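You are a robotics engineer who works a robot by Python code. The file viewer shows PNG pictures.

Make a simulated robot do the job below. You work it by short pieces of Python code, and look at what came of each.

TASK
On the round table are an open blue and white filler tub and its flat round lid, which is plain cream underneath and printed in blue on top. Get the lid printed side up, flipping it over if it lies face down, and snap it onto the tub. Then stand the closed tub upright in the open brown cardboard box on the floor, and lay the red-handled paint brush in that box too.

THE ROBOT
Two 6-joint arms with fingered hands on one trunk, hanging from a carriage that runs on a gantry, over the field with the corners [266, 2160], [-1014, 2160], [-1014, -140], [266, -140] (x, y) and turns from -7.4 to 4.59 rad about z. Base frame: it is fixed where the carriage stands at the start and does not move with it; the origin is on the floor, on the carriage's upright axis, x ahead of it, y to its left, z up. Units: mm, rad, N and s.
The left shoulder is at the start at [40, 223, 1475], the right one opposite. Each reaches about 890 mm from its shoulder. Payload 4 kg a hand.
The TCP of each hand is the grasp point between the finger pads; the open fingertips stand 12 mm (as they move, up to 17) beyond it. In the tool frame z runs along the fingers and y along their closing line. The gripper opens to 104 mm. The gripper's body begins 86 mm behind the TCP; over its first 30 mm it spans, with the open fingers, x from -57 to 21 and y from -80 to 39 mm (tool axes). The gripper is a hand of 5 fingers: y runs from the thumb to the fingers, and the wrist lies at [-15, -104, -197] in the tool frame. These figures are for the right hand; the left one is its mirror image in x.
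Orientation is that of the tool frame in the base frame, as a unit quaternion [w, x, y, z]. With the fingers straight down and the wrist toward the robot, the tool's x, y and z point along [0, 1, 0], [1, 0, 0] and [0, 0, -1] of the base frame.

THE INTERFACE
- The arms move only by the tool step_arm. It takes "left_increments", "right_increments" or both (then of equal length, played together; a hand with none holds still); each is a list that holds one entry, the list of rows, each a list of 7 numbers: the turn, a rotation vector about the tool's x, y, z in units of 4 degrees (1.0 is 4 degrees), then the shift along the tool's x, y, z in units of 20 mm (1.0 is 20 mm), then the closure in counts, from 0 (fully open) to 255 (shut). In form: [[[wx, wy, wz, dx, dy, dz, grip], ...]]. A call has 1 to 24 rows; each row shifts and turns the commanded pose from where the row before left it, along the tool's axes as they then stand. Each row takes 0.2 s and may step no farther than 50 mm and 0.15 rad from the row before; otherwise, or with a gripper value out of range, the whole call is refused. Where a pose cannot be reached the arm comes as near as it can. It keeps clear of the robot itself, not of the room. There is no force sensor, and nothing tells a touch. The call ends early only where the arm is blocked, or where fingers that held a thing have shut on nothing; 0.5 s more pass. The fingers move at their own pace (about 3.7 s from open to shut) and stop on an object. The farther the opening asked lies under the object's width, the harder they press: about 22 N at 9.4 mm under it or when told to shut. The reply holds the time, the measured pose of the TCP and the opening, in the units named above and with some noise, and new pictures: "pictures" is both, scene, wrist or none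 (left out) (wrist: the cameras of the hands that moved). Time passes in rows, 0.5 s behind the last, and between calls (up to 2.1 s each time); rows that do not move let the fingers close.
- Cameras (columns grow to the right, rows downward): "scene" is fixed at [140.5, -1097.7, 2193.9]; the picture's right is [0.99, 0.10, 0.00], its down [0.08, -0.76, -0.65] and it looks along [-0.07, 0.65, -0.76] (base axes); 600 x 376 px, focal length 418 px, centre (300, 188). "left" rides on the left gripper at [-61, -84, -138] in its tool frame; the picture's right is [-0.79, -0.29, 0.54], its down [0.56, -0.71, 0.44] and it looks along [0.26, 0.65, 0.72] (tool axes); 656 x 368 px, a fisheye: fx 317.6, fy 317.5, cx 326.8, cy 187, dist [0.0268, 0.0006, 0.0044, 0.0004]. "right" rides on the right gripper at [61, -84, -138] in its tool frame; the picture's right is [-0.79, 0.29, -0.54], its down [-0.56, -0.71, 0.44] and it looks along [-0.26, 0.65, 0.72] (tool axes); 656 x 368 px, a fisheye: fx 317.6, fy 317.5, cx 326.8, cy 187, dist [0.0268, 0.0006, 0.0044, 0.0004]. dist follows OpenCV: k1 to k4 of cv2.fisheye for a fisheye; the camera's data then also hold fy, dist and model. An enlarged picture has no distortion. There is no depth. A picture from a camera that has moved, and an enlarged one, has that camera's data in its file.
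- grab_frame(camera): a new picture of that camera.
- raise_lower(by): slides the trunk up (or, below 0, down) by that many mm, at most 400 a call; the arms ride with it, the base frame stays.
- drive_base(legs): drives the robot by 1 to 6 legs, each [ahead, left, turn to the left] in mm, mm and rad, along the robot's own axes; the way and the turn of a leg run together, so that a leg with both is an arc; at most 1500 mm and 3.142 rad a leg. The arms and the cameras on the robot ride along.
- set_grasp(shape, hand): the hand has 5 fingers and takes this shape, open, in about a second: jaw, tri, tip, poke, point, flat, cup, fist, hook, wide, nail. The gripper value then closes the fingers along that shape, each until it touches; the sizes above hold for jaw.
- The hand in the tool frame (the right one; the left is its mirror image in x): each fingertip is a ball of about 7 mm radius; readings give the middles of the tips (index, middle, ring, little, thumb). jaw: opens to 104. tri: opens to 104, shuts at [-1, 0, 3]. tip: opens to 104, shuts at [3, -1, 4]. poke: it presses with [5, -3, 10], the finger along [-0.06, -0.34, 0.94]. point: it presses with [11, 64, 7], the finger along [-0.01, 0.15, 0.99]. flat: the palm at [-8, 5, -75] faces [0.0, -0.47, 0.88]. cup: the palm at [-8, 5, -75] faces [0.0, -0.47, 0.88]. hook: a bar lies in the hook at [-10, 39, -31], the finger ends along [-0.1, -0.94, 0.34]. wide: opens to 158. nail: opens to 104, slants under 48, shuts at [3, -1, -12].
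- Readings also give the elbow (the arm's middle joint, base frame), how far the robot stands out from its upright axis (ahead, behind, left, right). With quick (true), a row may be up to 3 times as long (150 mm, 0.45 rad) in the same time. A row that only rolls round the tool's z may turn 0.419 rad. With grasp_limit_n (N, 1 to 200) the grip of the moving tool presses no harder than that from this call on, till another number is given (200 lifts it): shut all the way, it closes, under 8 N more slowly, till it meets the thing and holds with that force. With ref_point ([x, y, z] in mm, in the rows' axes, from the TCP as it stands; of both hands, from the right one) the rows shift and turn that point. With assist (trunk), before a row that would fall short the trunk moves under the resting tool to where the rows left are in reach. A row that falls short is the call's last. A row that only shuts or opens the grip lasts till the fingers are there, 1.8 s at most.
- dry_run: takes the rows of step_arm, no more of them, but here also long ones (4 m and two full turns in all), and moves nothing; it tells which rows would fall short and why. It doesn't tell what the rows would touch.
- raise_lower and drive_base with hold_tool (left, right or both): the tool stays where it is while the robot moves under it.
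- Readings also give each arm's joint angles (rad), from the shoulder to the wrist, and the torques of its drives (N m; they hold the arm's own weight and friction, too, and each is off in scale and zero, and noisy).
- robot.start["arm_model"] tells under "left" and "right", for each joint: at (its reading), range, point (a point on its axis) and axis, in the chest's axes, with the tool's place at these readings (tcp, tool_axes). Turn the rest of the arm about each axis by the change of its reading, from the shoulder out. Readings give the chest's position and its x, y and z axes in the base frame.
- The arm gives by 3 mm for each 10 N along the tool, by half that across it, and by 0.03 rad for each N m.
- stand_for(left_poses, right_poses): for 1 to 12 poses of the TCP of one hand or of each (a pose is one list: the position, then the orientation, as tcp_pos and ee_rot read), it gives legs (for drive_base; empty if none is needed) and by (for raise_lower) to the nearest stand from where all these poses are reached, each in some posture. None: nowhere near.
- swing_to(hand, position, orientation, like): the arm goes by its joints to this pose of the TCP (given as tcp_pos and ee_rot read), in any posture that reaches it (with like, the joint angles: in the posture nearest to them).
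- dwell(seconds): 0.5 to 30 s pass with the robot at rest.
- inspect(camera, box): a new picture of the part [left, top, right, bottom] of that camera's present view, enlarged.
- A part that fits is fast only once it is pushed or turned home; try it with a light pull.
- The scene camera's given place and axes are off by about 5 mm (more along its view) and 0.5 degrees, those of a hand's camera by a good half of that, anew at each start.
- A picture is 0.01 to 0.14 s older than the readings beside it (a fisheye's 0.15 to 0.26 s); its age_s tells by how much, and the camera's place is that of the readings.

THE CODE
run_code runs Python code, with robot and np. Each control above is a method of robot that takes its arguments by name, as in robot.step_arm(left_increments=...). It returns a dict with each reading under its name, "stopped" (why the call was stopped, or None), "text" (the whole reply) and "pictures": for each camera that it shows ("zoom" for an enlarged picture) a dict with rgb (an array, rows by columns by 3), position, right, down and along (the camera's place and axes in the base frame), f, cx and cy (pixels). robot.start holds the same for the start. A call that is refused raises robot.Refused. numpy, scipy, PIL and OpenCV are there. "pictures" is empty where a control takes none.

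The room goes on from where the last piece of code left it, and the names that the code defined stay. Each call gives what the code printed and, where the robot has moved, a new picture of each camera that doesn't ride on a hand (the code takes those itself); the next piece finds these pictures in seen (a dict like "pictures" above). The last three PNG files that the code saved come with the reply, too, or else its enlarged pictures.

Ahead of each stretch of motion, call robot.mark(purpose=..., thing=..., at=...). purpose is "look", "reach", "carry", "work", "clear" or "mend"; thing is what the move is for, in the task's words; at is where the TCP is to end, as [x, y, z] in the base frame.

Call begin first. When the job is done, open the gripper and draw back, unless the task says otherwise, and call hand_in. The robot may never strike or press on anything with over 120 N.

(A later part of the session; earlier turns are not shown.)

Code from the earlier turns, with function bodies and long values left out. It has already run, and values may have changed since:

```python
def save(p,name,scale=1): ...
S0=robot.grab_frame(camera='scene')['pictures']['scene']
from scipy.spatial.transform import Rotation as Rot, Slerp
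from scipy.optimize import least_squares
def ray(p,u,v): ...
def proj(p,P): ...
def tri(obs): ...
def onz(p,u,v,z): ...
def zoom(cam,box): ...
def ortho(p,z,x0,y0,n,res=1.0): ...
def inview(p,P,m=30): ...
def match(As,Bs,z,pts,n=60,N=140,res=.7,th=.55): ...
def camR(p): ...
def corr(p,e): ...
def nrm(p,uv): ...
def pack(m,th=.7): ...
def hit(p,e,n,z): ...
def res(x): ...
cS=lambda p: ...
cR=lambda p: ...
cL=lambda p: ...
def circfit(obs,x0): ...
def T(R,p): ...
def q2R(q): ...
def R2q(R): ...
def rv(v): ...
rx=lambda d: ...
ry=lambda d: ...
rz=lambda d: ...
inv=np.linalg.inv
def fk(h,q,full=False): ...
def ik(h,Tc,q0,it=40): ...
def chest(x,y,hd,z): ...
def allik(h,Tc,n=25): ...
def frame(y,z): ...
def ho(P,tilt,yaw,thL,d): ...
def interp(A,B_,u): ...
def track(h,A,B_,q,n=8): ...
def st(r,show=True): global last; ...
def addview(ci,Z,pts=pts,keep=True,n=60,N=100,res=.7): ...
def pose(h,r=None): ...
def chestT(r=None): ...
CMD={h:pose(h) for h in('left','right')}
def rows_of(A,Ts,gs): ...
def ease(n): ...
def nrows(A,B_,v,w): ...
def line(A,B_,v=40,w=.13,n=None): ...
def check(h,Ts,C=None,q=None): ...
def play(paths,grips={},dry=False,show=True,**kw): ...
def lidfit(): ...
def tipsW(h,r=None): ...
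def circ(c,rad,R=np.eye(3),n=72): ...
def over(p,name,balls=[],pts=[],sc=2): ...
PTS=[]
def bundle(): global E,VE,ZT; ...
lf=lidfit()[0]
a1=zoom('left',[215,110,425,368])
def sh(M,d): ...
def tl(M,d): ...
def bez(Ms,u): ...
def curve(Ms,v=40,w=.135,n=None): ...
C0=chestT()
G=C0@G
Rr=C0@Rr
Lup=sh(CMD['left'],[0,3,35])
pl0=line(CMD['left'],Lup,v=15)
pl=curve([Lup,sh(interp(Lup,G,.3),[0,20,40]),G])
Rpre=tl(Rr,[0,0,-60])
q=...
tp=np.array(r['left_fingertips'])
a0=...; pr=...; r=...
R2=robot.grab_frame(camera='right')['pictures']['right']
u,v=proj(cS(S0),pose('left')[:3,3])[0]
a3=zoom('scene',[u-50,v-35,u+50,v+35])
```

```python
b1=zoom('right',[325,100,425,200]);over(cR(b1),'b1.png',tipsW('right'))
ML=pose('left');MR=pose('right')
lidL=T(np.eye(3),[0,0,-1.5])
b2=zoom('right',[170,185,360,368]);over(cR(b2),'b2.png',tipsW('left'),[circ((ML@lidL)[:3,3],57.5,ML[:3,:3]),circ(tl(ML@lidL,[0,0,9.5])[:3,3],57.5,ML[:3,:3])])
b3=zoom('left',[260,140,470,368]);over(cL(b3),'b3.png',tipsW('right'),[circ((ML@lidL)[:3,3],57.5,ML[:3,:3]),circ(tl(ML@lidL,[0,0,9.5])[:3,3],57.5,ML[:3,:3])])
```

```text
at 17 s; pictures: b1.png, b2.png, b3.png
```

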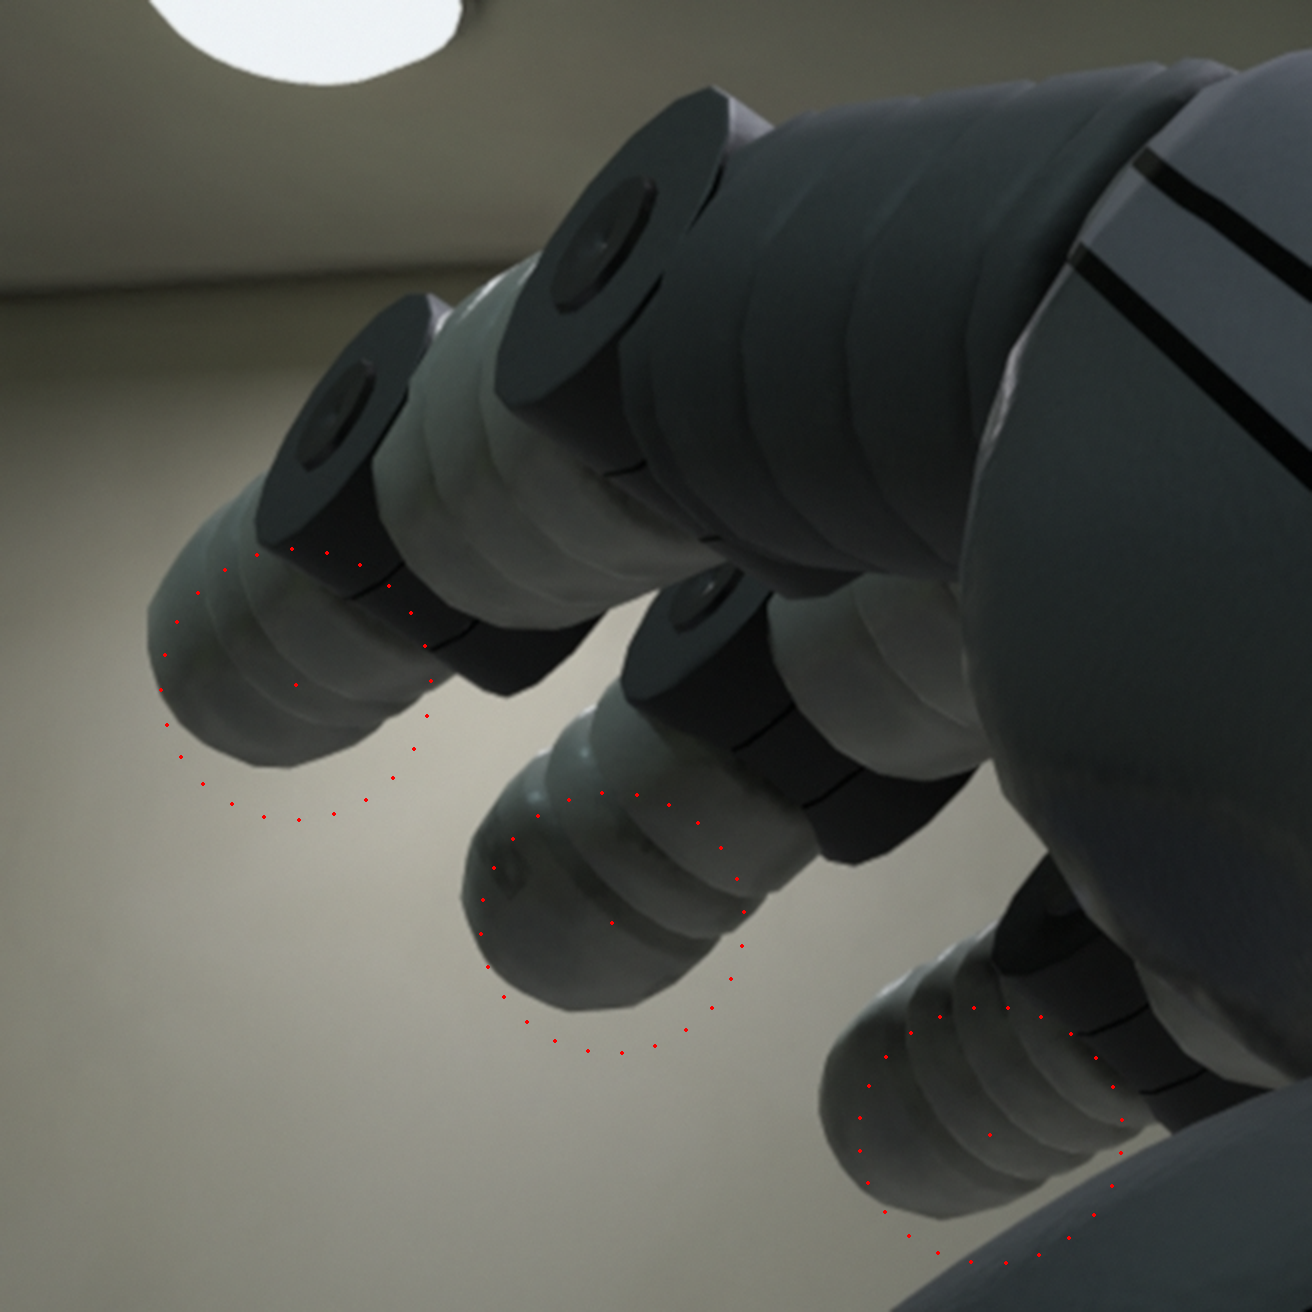

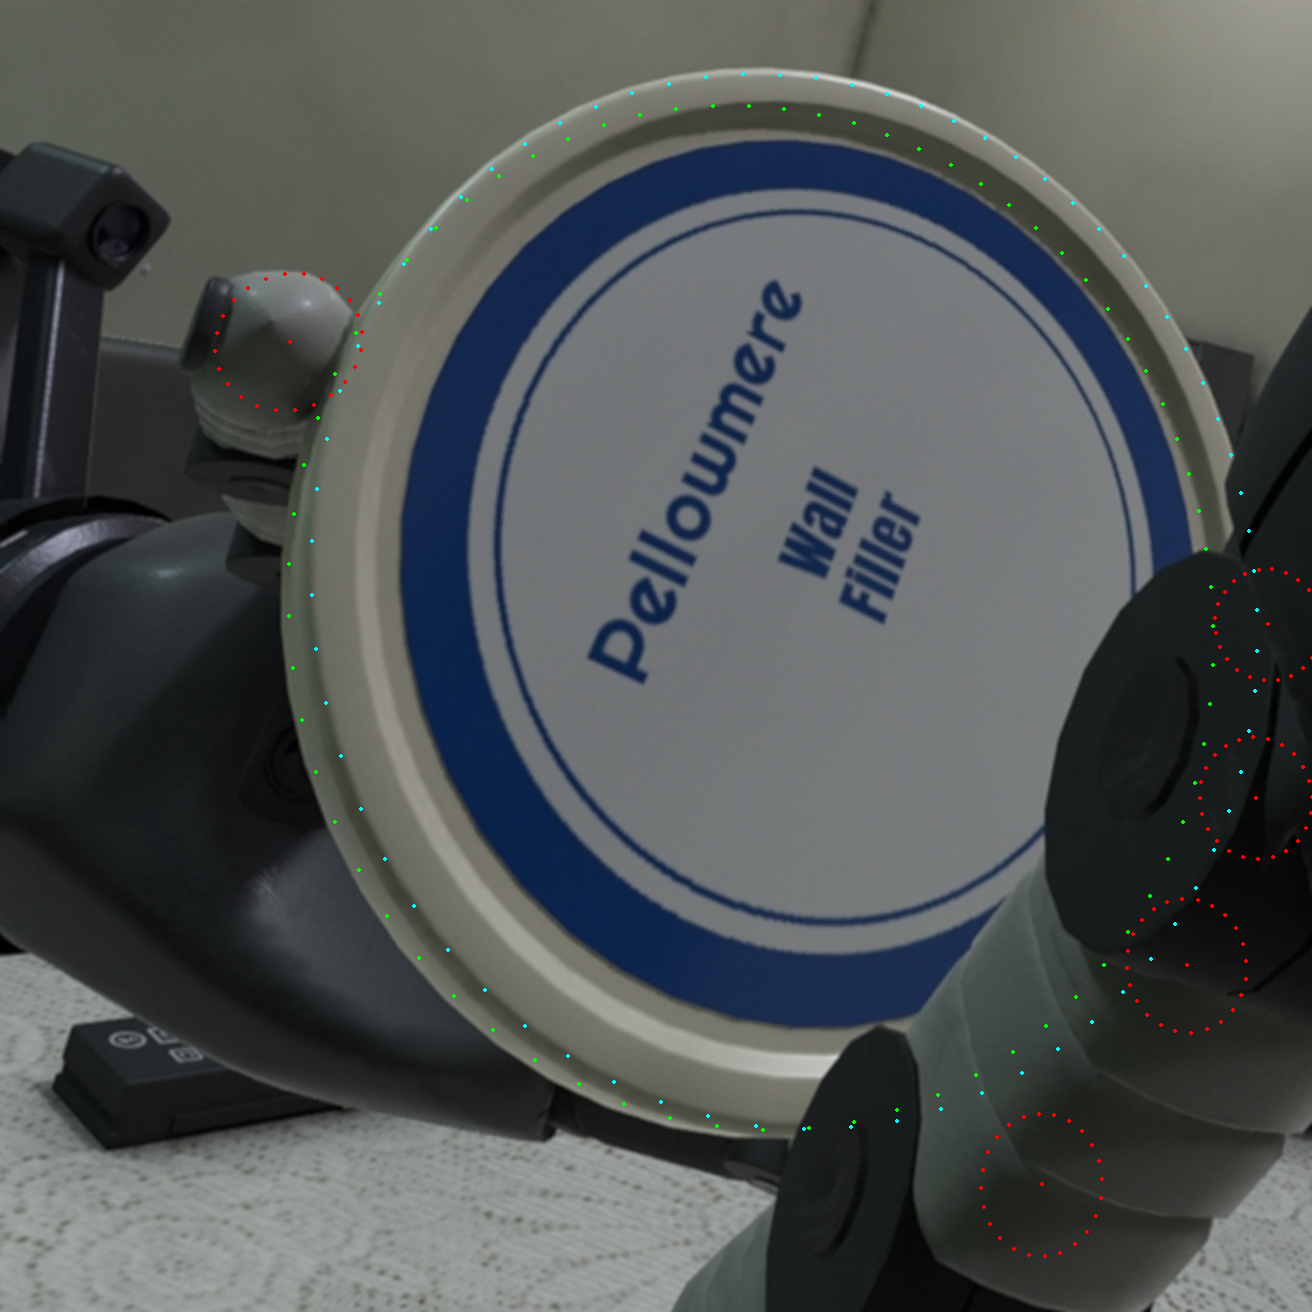

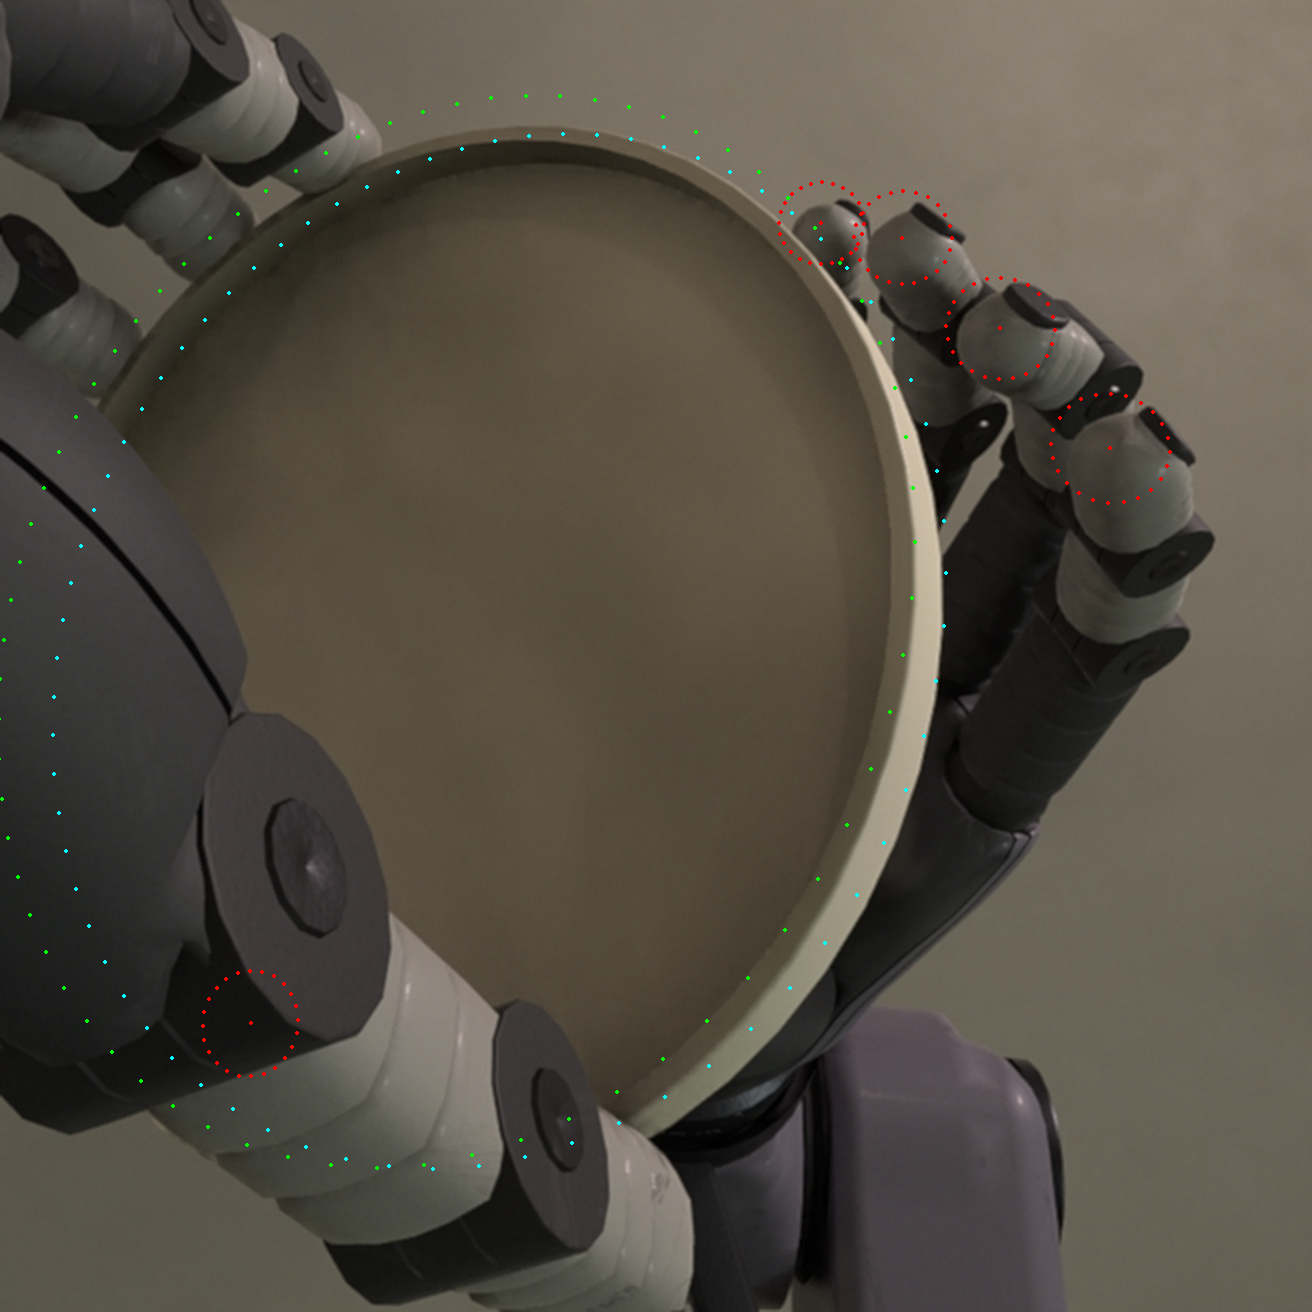

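```python
tw=tipsW('right')
for k,(u,v) in enumerate([(280,637),(592,882),(947,1094)]): PTS.append((1,b1,u/2,v/2,tw[k],.9))
bundle()
from scipy.ndimage import map_coordinates,gaussian_filter
def edgepts(p,img,c,R,rad,mode,w=2.0,n=180,th=0,mask=None):
    a=np.linspace(0,2*np.pi,n,endpoint=False);out=[];ds=np.linspace(-w,w,41)
    H,W=img.shape
    for t in a:
        e=R@np.array([np.cos(t),np.sin(t),0]);uv=proj(p,c+np.outer(rad+ds,e))
        if uv.min()<2 or uv[:,0].max()>W-3 or uv[:,1].max()>H-3: continue
        if mask is not None and not mask(*(uv[20]*2)): continue
        f=map_coordinates(img,[uv[:,1]-.5,uv[:,0]-.5],order=3,prefilter=False)
        g={'ridge':f-np.median(f),'up':np.gradient(f,ds),'down':-np.gradient(f,ds),'abs':abs(np.gradient(f,ds))}[mode]
        k=g.argmax()
        if 0<k<40 and g[k]>th: out.append(uv[k])
    return np.array(out)
def radial(p,uv,c,nv):
    d=np.c_[(uv[:,0]-p['cx'])/p['f'],(uv[:,1]-p['cy'])/p['f'],np.ones(len(uv))]@camR(p).T;o=np.array(p['position'])
    X=o+d*(((c-o)@nv)/(d@nv))[:,None];return np.linalg.norm(X-c,axis=1)
blue=lambda p:gaussian_filter((p['rgb'][...,2].astype(float)-p['rgb'][...,0])/(p['rgb'].astype(float).sum(2)+30)*300,.8)
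gray=lambda p:gaussian_filter(p['rgb'].astype(float).mean(2),.7)
def P5(M,x): return M@T(rv([x[3],x[4],0]),x[:3])
# left camera: skirt edge
pb=cL(b3)
uo=np.array([(530,126),(380,161),(220,268),(110,392),(700,163),(800,245),(915,560),(902,430),(878,770),(625,1113)])/2
fl=least_squares(lambda x:radial(pb,uo,P5(ML,x)[:3,3],P5(ML,x)[:3,2])-57.5,np.zeros(5));print('left: skirt edge in L',fl.x,fl.fun)
FL=P5(ML,fl.x)
ui=edgepts(pb,gray(b3),FL[:3,3],FL[:3,:3],55.4,'up',1.3,th=4,mask=lambda u,v:u>620 or v<400)
uo2=edgepts(pb,gray(b3),FL[:3,3],FL[:3,:3],57.5,'abs',.9,th=4,mask=lambda u,v:u>630 or v<390)
fl=least_squares(lambda x:np.r_[radial(pb,uo2,P5(ML,x)[:3,3],P5(ML,x)[:3,2])-57.5,radial(pb,ui,P5(ML,x)[:3,3],P5(ML,x)[:3,2])-x[5]],np.r_[fl.x,55.4],loss='cauchy',f_scale=.15);print(fl.x,np.median(abs(fl.fun)),len(ui),len(uo2))
FL=P5(ML,fl.x);print('in R frame',inv(MR)@FL)
over(pb,'b3.png',tipsW('right'),[circ(FL[:3,3],57.5,FL[:3,:3]),circ(tl(FL,[0,0,8])[:3,3],57.5,FL[:3,:3]),circ(FL[:3,3],fl.x[5],FL[:3,:3])])
# right camera: print
pa=cR(b2)
ub=np.array([(790,141),(401,570),(820,1028),(1185,520),(520,910),(540,240),(1050,260)])/2
F0=tl(MR,[0,0,57])
fr=least_squares(lambda x:radial(pa,ub,P5(F0,x)[:3,3],P5(F0,x)[:3,2])-48.5,np.zeros(5));FR=P5(F0,fr.x);print(fr.x,fr.fun,radial(pa,np.array([(800,211),(497,560),(830,921),(800,189),(469,560)])/2,FR[:3,3],FR[:3,2]))
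```

```text
ZT 750.8624273439253 0.8402668059352689 med res 0.04196733787513828
[[-3.949  0.373  5.751  0.672 -6.878 -2.605]
 [-0.333  1.04   3.006 -1.834  1.174 -1.978]
 [ 4.509 -1.669 -2.791 -3.583  6.206 -4.512]]
[[1.492 0.977 2.018 0.344 0.81  0.93 ]
 [0.576 0.519 0.985 1.783 1.842 1.991]
 [0.464 0.445 0.811 1.17  1.196 1.38 ]]
[[-0.592 -1.1    0.19   0.682 -0.349 -0.255]
 [-1.176  0.721 -1.323  0.334 -0.306  0.692]
 [ 1.056 -1.356  1.45  -0.003  0.461 -0.682]
 [-0.16   0.061 -0.311 -0.268 -0.094 -0.268]]
left: skirt edge in L [ 1.439 -2.088 -0.647  0.039  0.013] [ 0.265  0.152 -0.455  0.233  0.012 -0.474  0.093  0.246 -0.027 -0.056]
[ 2.136 -0.999  2.857 -0.013 -0.013 55.487] 0.0662958475380293 74 86
in R frame [[-0.166 -0.986 -0.014  0.64 ]
 [-0.986  0.166  0.019  1.745]
 [-0.016  0.016 -1.    58.774]
 [ 0.     0.     0.     1.   ]]
[-1.8    2.073 -1.165 -0.06   0.021] [ 0.327 -0.336 -0.321  0.271  0.491 -0.032 -0.415] [39.835 38.718 38.368 42.639 41.532]
at 17 s; pictures: b3.png
```

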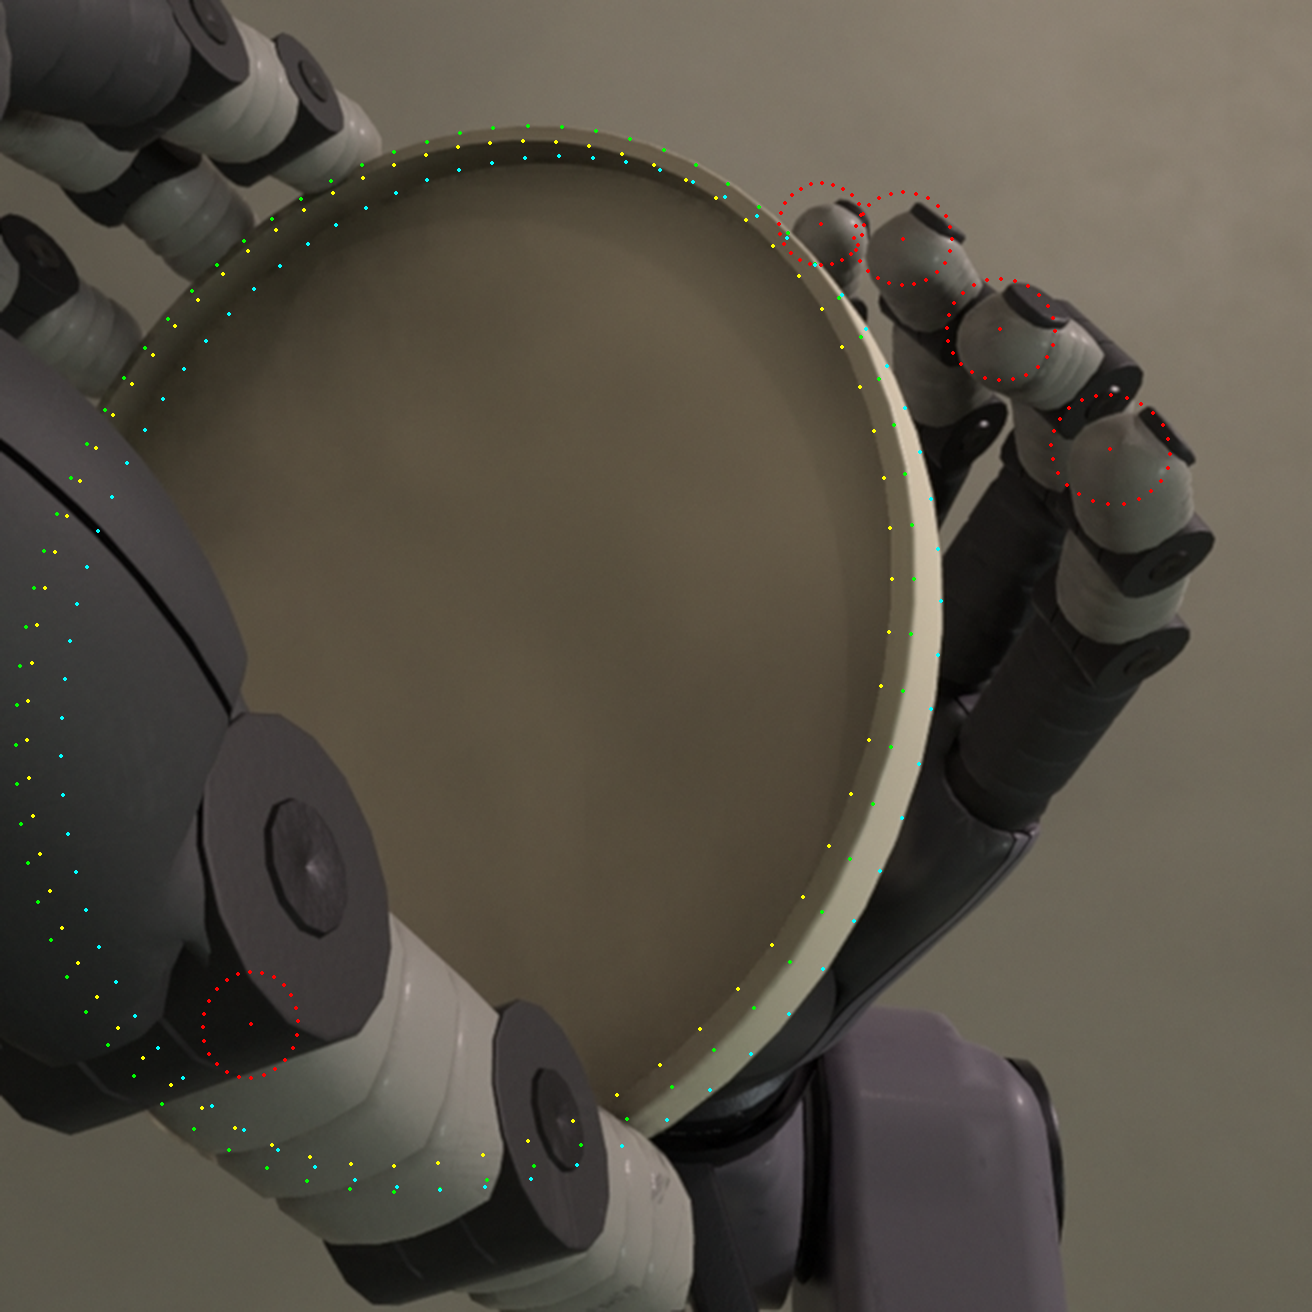

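```python
def fitprint(p,F,mask,radii=(48.5,42.0,39.0),free=True,ws=(2.,1.2,.8)):
    img=blue(p);radii=np.array(radii,float)
    for w in ws:
        U=[edgepts(p,img,F[:3,3],F[:3,:3],r_,m,w,th=t,mask=mask) for r_,m,t in zip(radii,('down','up','ridge'),(25,25,10))]
        def f(x):
            M=P5(F,x);rr=[radii[0],x[5],x[6]] if free else radii
            return np.concatenate([radial(p,u,M[:3,3],M[:3,2])-r_ for u,r_ in zip(U,rr)])
        s_=least_squares(f,np.r_[np.zeros(5),radii[1:]],loss='cauchy',f_scale=.1);F=P5(F,s_.x)
        if free: radii[1:]=s_.x[5:]
    print([len(u) for u in U],'res',np.median(abs(s_.fun)),radii);return F,radii
FR,RAD=fitprint(pa,FR,lambda u,v:not(v>540 and u>1180-(v-540)*.65))
print(inv(MR)@FR)
# silhouette: far side = top edge, near side = skirt edge
far=np.array([(760,68),(560,118),(1000,140),(1150,280),(1228,440)])/2;near=np.array([(281,600),(330,835),(480,1040),(700,1132)])/2
for dz in (-6,-4,-2,0,2,4,6,8):
    M=tl(FR,[0,0,dz]);print(dz,radial(pa,far,M[:3,3],M[:3,2]),radial(pa,near,M[:3,3],M[:3,2]))
```

```text
[134, 142, 121] res 0.039604106449722565 [48.5   42.341 39.209]
[[ 1.     0.     0.005 -1.451]
 [-0.     1.     0.01   2.505]
 [-0.005 -0.01   1.    54.236]
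 [ 0.     0.     0.     1.   ]]
-6 [55.71  56.908 54.224 53.881 53.387] [60.967 61.478 61.226 59.019]
-4 [56.574 57.253 55.667 55.579 55.084] [60.541 61.007 60.847 58.86 ]
-2 [57.459 57.619 57.119 57.278 56.782] [60.117 60.536 60.472 58.712]
0 [58.365 58.005 58.581 58.979 58.482] [59.695 60.065 60.101 58.575]
2 [59.29  58.412 60.051 60.68  60.181] [59.274 59.594 59.733 58.45 ]
4 [60.233 58.839 61.529 62.381 61.882] [58.856 59.124 59.369 58.336]
6 [61.194 59.285 63.015 64.084 63.583] [58.44  58.653 59.008 58.234]
8 [62.172 59.75  64.507 65.787 65.285] [58.026 58.182 58.652 58.143]
at 17 s; pictures: none, as the robot has not moved
```

```python
RAD=RAD*0.986
tgt=tl(CMD['right'],[0.5,1.5,54])
robot.mark(purpose='reach',thing='lid',at=[float(x) for x in tgt[:3,3].round()])
r=play({'right':line(CMD['right'],tgt,v=16)},{'right':45})
MR=pose('right');ML=pose('left')
b2=zoom('right',[190,130,420,368]);pa=cR(b2)
Fg=tl(MR,[-1,0,-2.4])
FR,_=fitprint(pa,Fg,None,RAD,False,ws=(3,2,1,.8));print(inv(MR)@FR);print(inv(MR)@P5(ML,fl.x))
over(pa,'b2.png',np.r_[tipsW('right'),tipsW('left')],[circ(FR[:3,3],RAD[0],FR[:3,:3]),circ(tl(FR,[0,0,7.5])[:3,3],57.5,FR[:3,:3])])
b3=zoom('left',[260,120,490,368]);save(b3,'b3.png',2)
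u,v=proj(cS(S0),pose('left')[:3,3])[0];a3=zoom('scene',[u-45,v-28,u+45,v+28]);save(a3,'a3.png',2)
```

```text
right pos [ 478.  -210.7 1018.6] err [ 0.373 -2.315 -1.868] rot err deg [-0.249 -0.139 -0.09 ] open 129.5 
 tips [[12.5, 71.4, -4.6], [-9.6, 73.1, -4.2], [-32.1, 72.5, -8.3], [-57.0, 66.7, -26.3], [0.1, -72.6, -4.5]] 
 q [0.33, 0.033, 0.0, 1.44, 1.735, -1.34, -1.089] tau [14.79, -0.12, -0.33, 6.77, 1.2, 0.25, -0.02]
stopped None t 18.4 chest [0.5, -0.8, 1356.3] ["right joints allow a turn about the tool's z of: [0.873, -1.047]"]
[110, 112, 87] res 0.03755817816724516 [47.821 41.748 38.66 ]
[[ 1.     0.    -0.    -0.616]
 [-0.     1.     0.014 -0.547]
 [ 0.    -0.014  1.    -0.81 ]
 [ 0.     0.     0.     1.   ]]
[[-0.169 -0.986 -0.011  1.017]
 [-0.986  0.169  0.017 -0.03 ]
 [-0.015  0.014 -1.     6.604]
 [ 0.     0.     0.     1.   ]]
at 18 s; pictures: scene, b2.png, b3.png, a3.png
```

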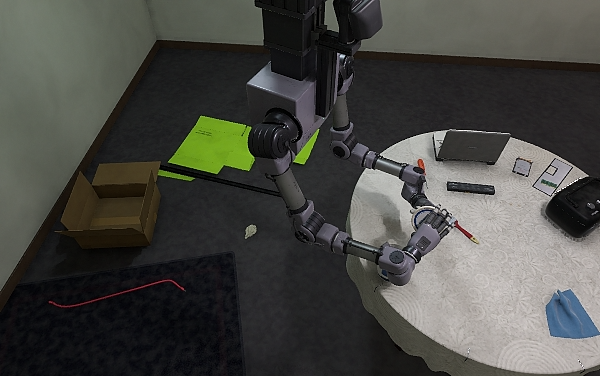

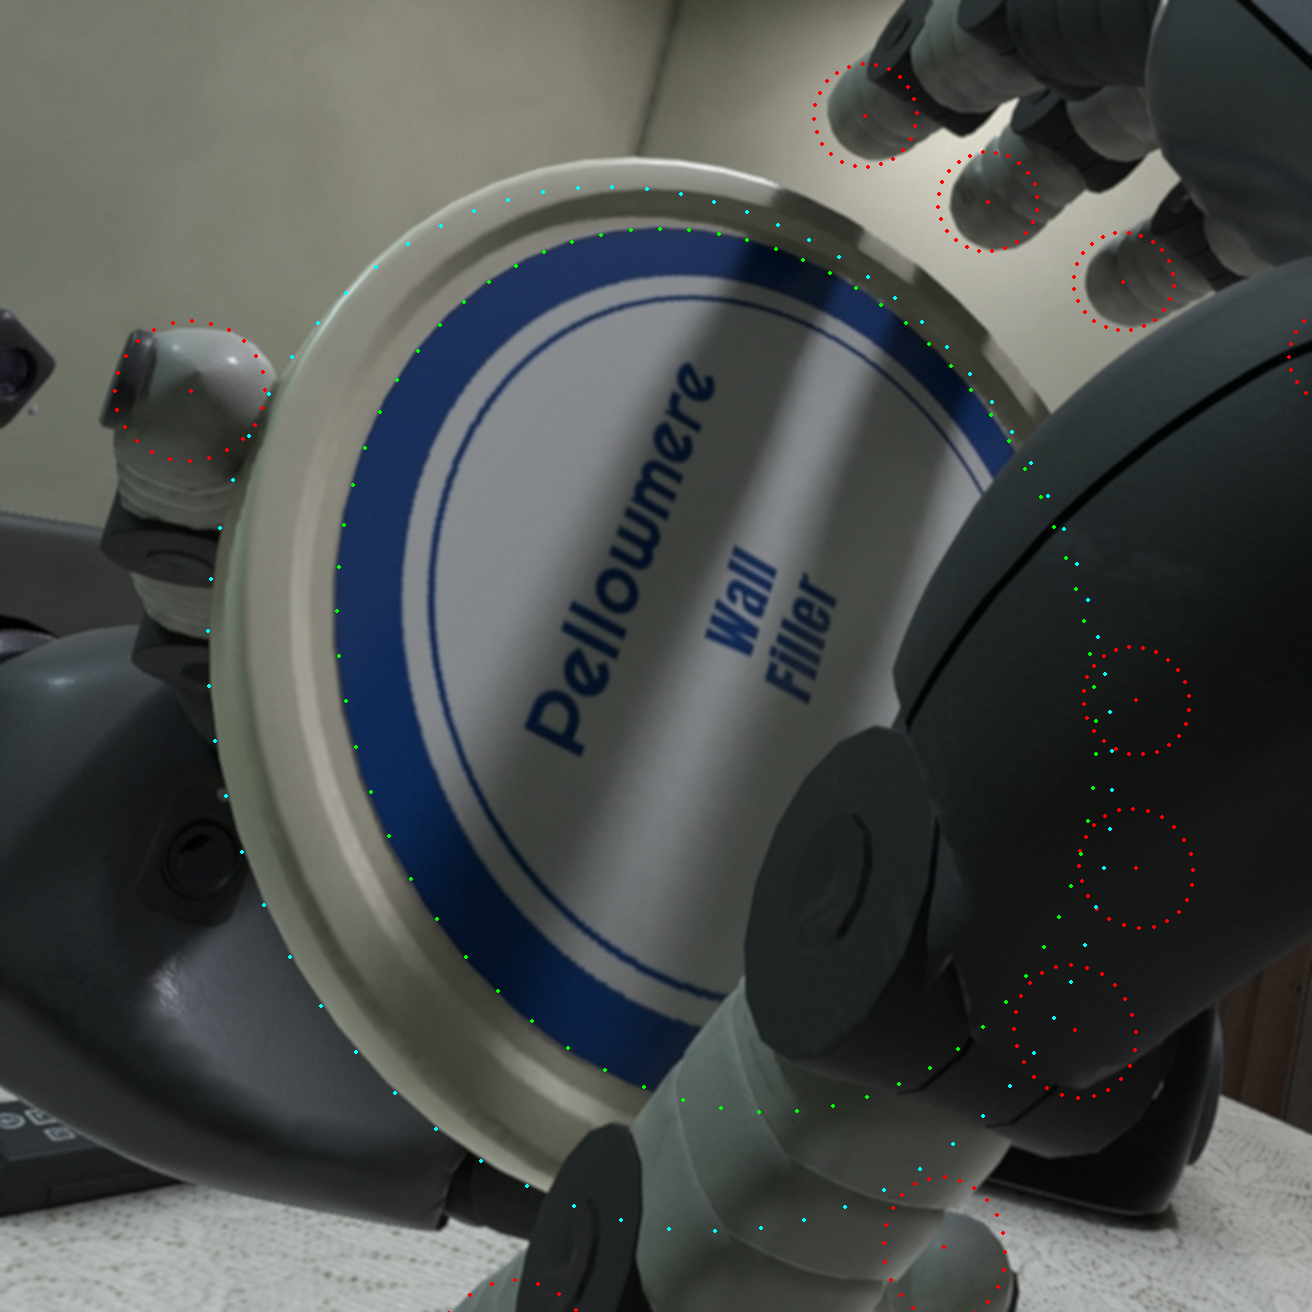

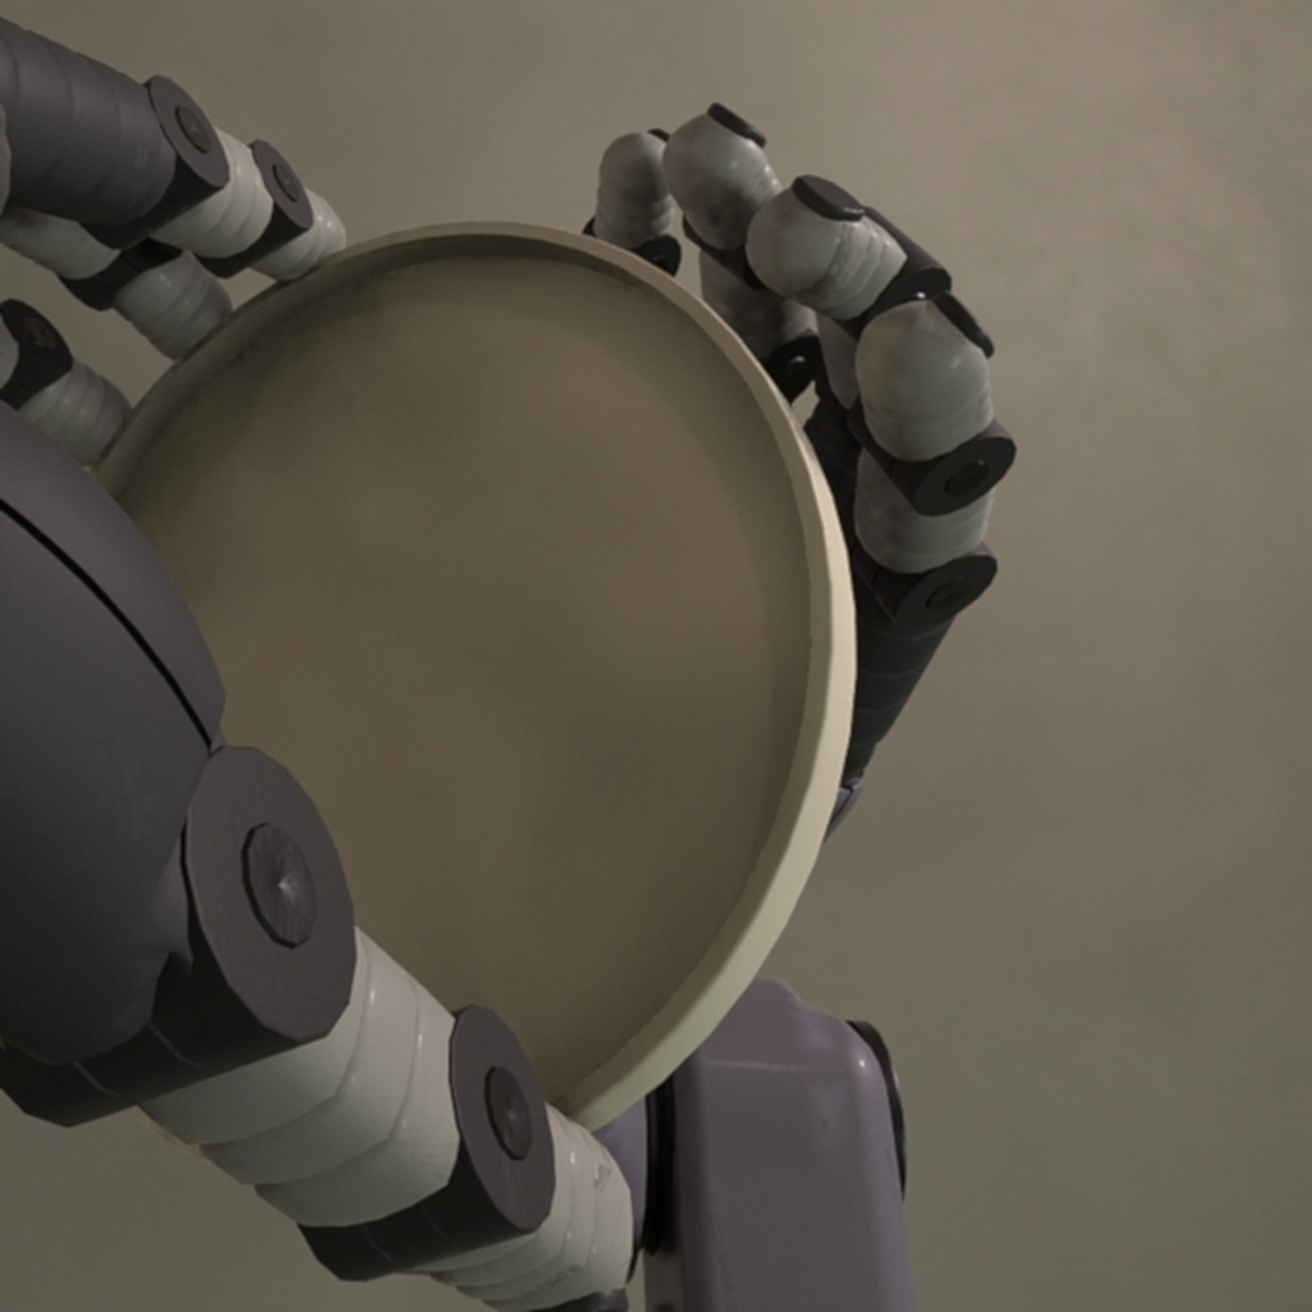

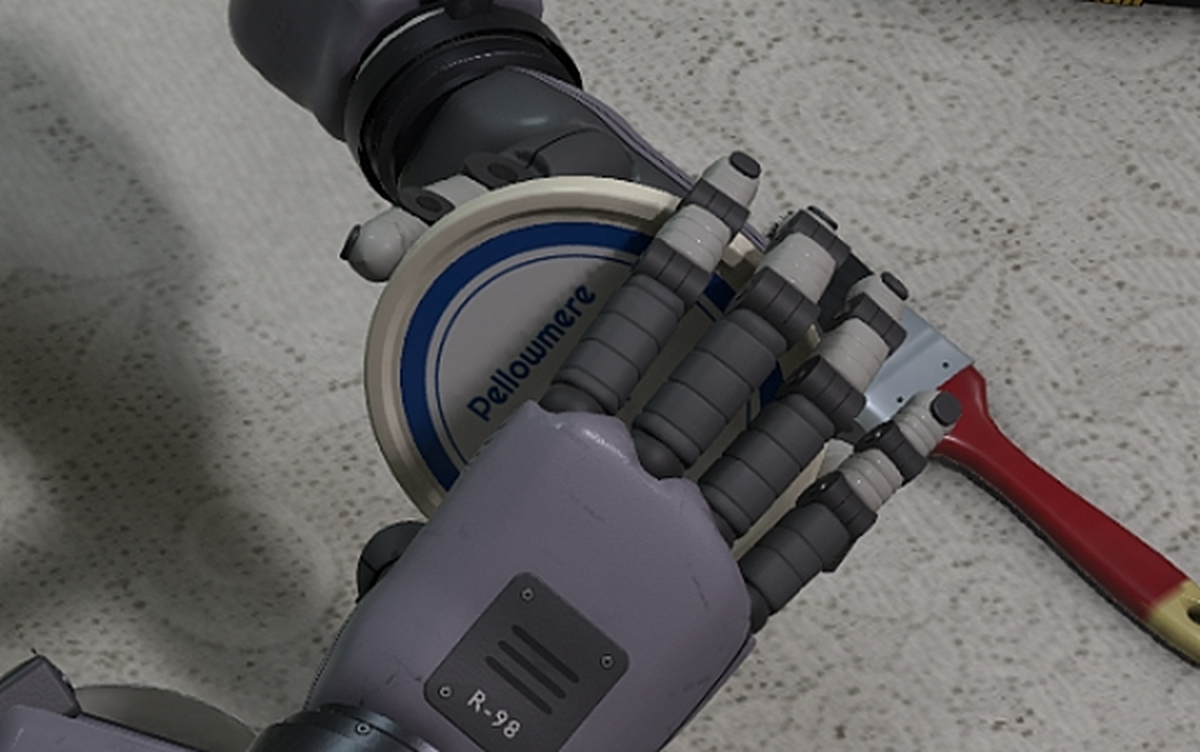

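```python
tgt=tl(CMD['right'],[0.5,0,2.8])
r=play({'right':[tgt,tgt]},{'right':[52,90]},grasp_limit_n=12)
def lidR(F=None,show=True):
    MR=pose('right');b=zoom('right',[190,130,420,368]);pa=cR(b)
    FR,_=fitprint(pa,MR@F,None,RAD,False,ws=(3,2,1,.8));D=inv(MR)@FR;print('lid in R',D[:3,3],'normal',D[:3,2])
    if show: over(pa,'b2.png',np.r_[tipsW('right'),tipsW('left')],[circ(FR[:3,3],RAD[0],FR[:3,:3]),circ(tl(FR,[0,0,7.5])[:3,3],57.5,FR[:3,:3])])
    return D
DR=lidR(T(np.eye(3),[-1,0,-3]))
b3=zoom('left',[260,120,490,368]);save(b3,'b3.png',2)
```

```text
right pos [ 477.5 -206.6 1018.7] err [-0.713 -0.802 -0.74 ] rot err deg [-0.215 -0.11   0.061] open 108.1 
 tips [[10.7, 62.2, 1.3], [-10.3, 62.9, 2.3], [-30.7, 56.9, 0.7], [-54.7, 53.1, -16.9], [0.0, -63.4, 0.2]] 
 q [0.326, 0.028, 0.0, 1.442, 1.731, -1.34, -1.091] tau [14.44, -0.37, -0.32, 5.88, 0.91, 0.26, -0.12]
stopped None t 20.1 chest [0.5, -0.8, 1356.3] ["right joints allow a turn about the tool's z of: [0.873, -1.047]"]
[103, 107, 83] res 0.03976671607256321 [47.821 41.748 38.66 ]
lid in R [-5.018 -1.803 -3.258] normal [-0.009 -0.015  1.   ]
at 20 s; pictures: scene, b2.png, b3.png
```

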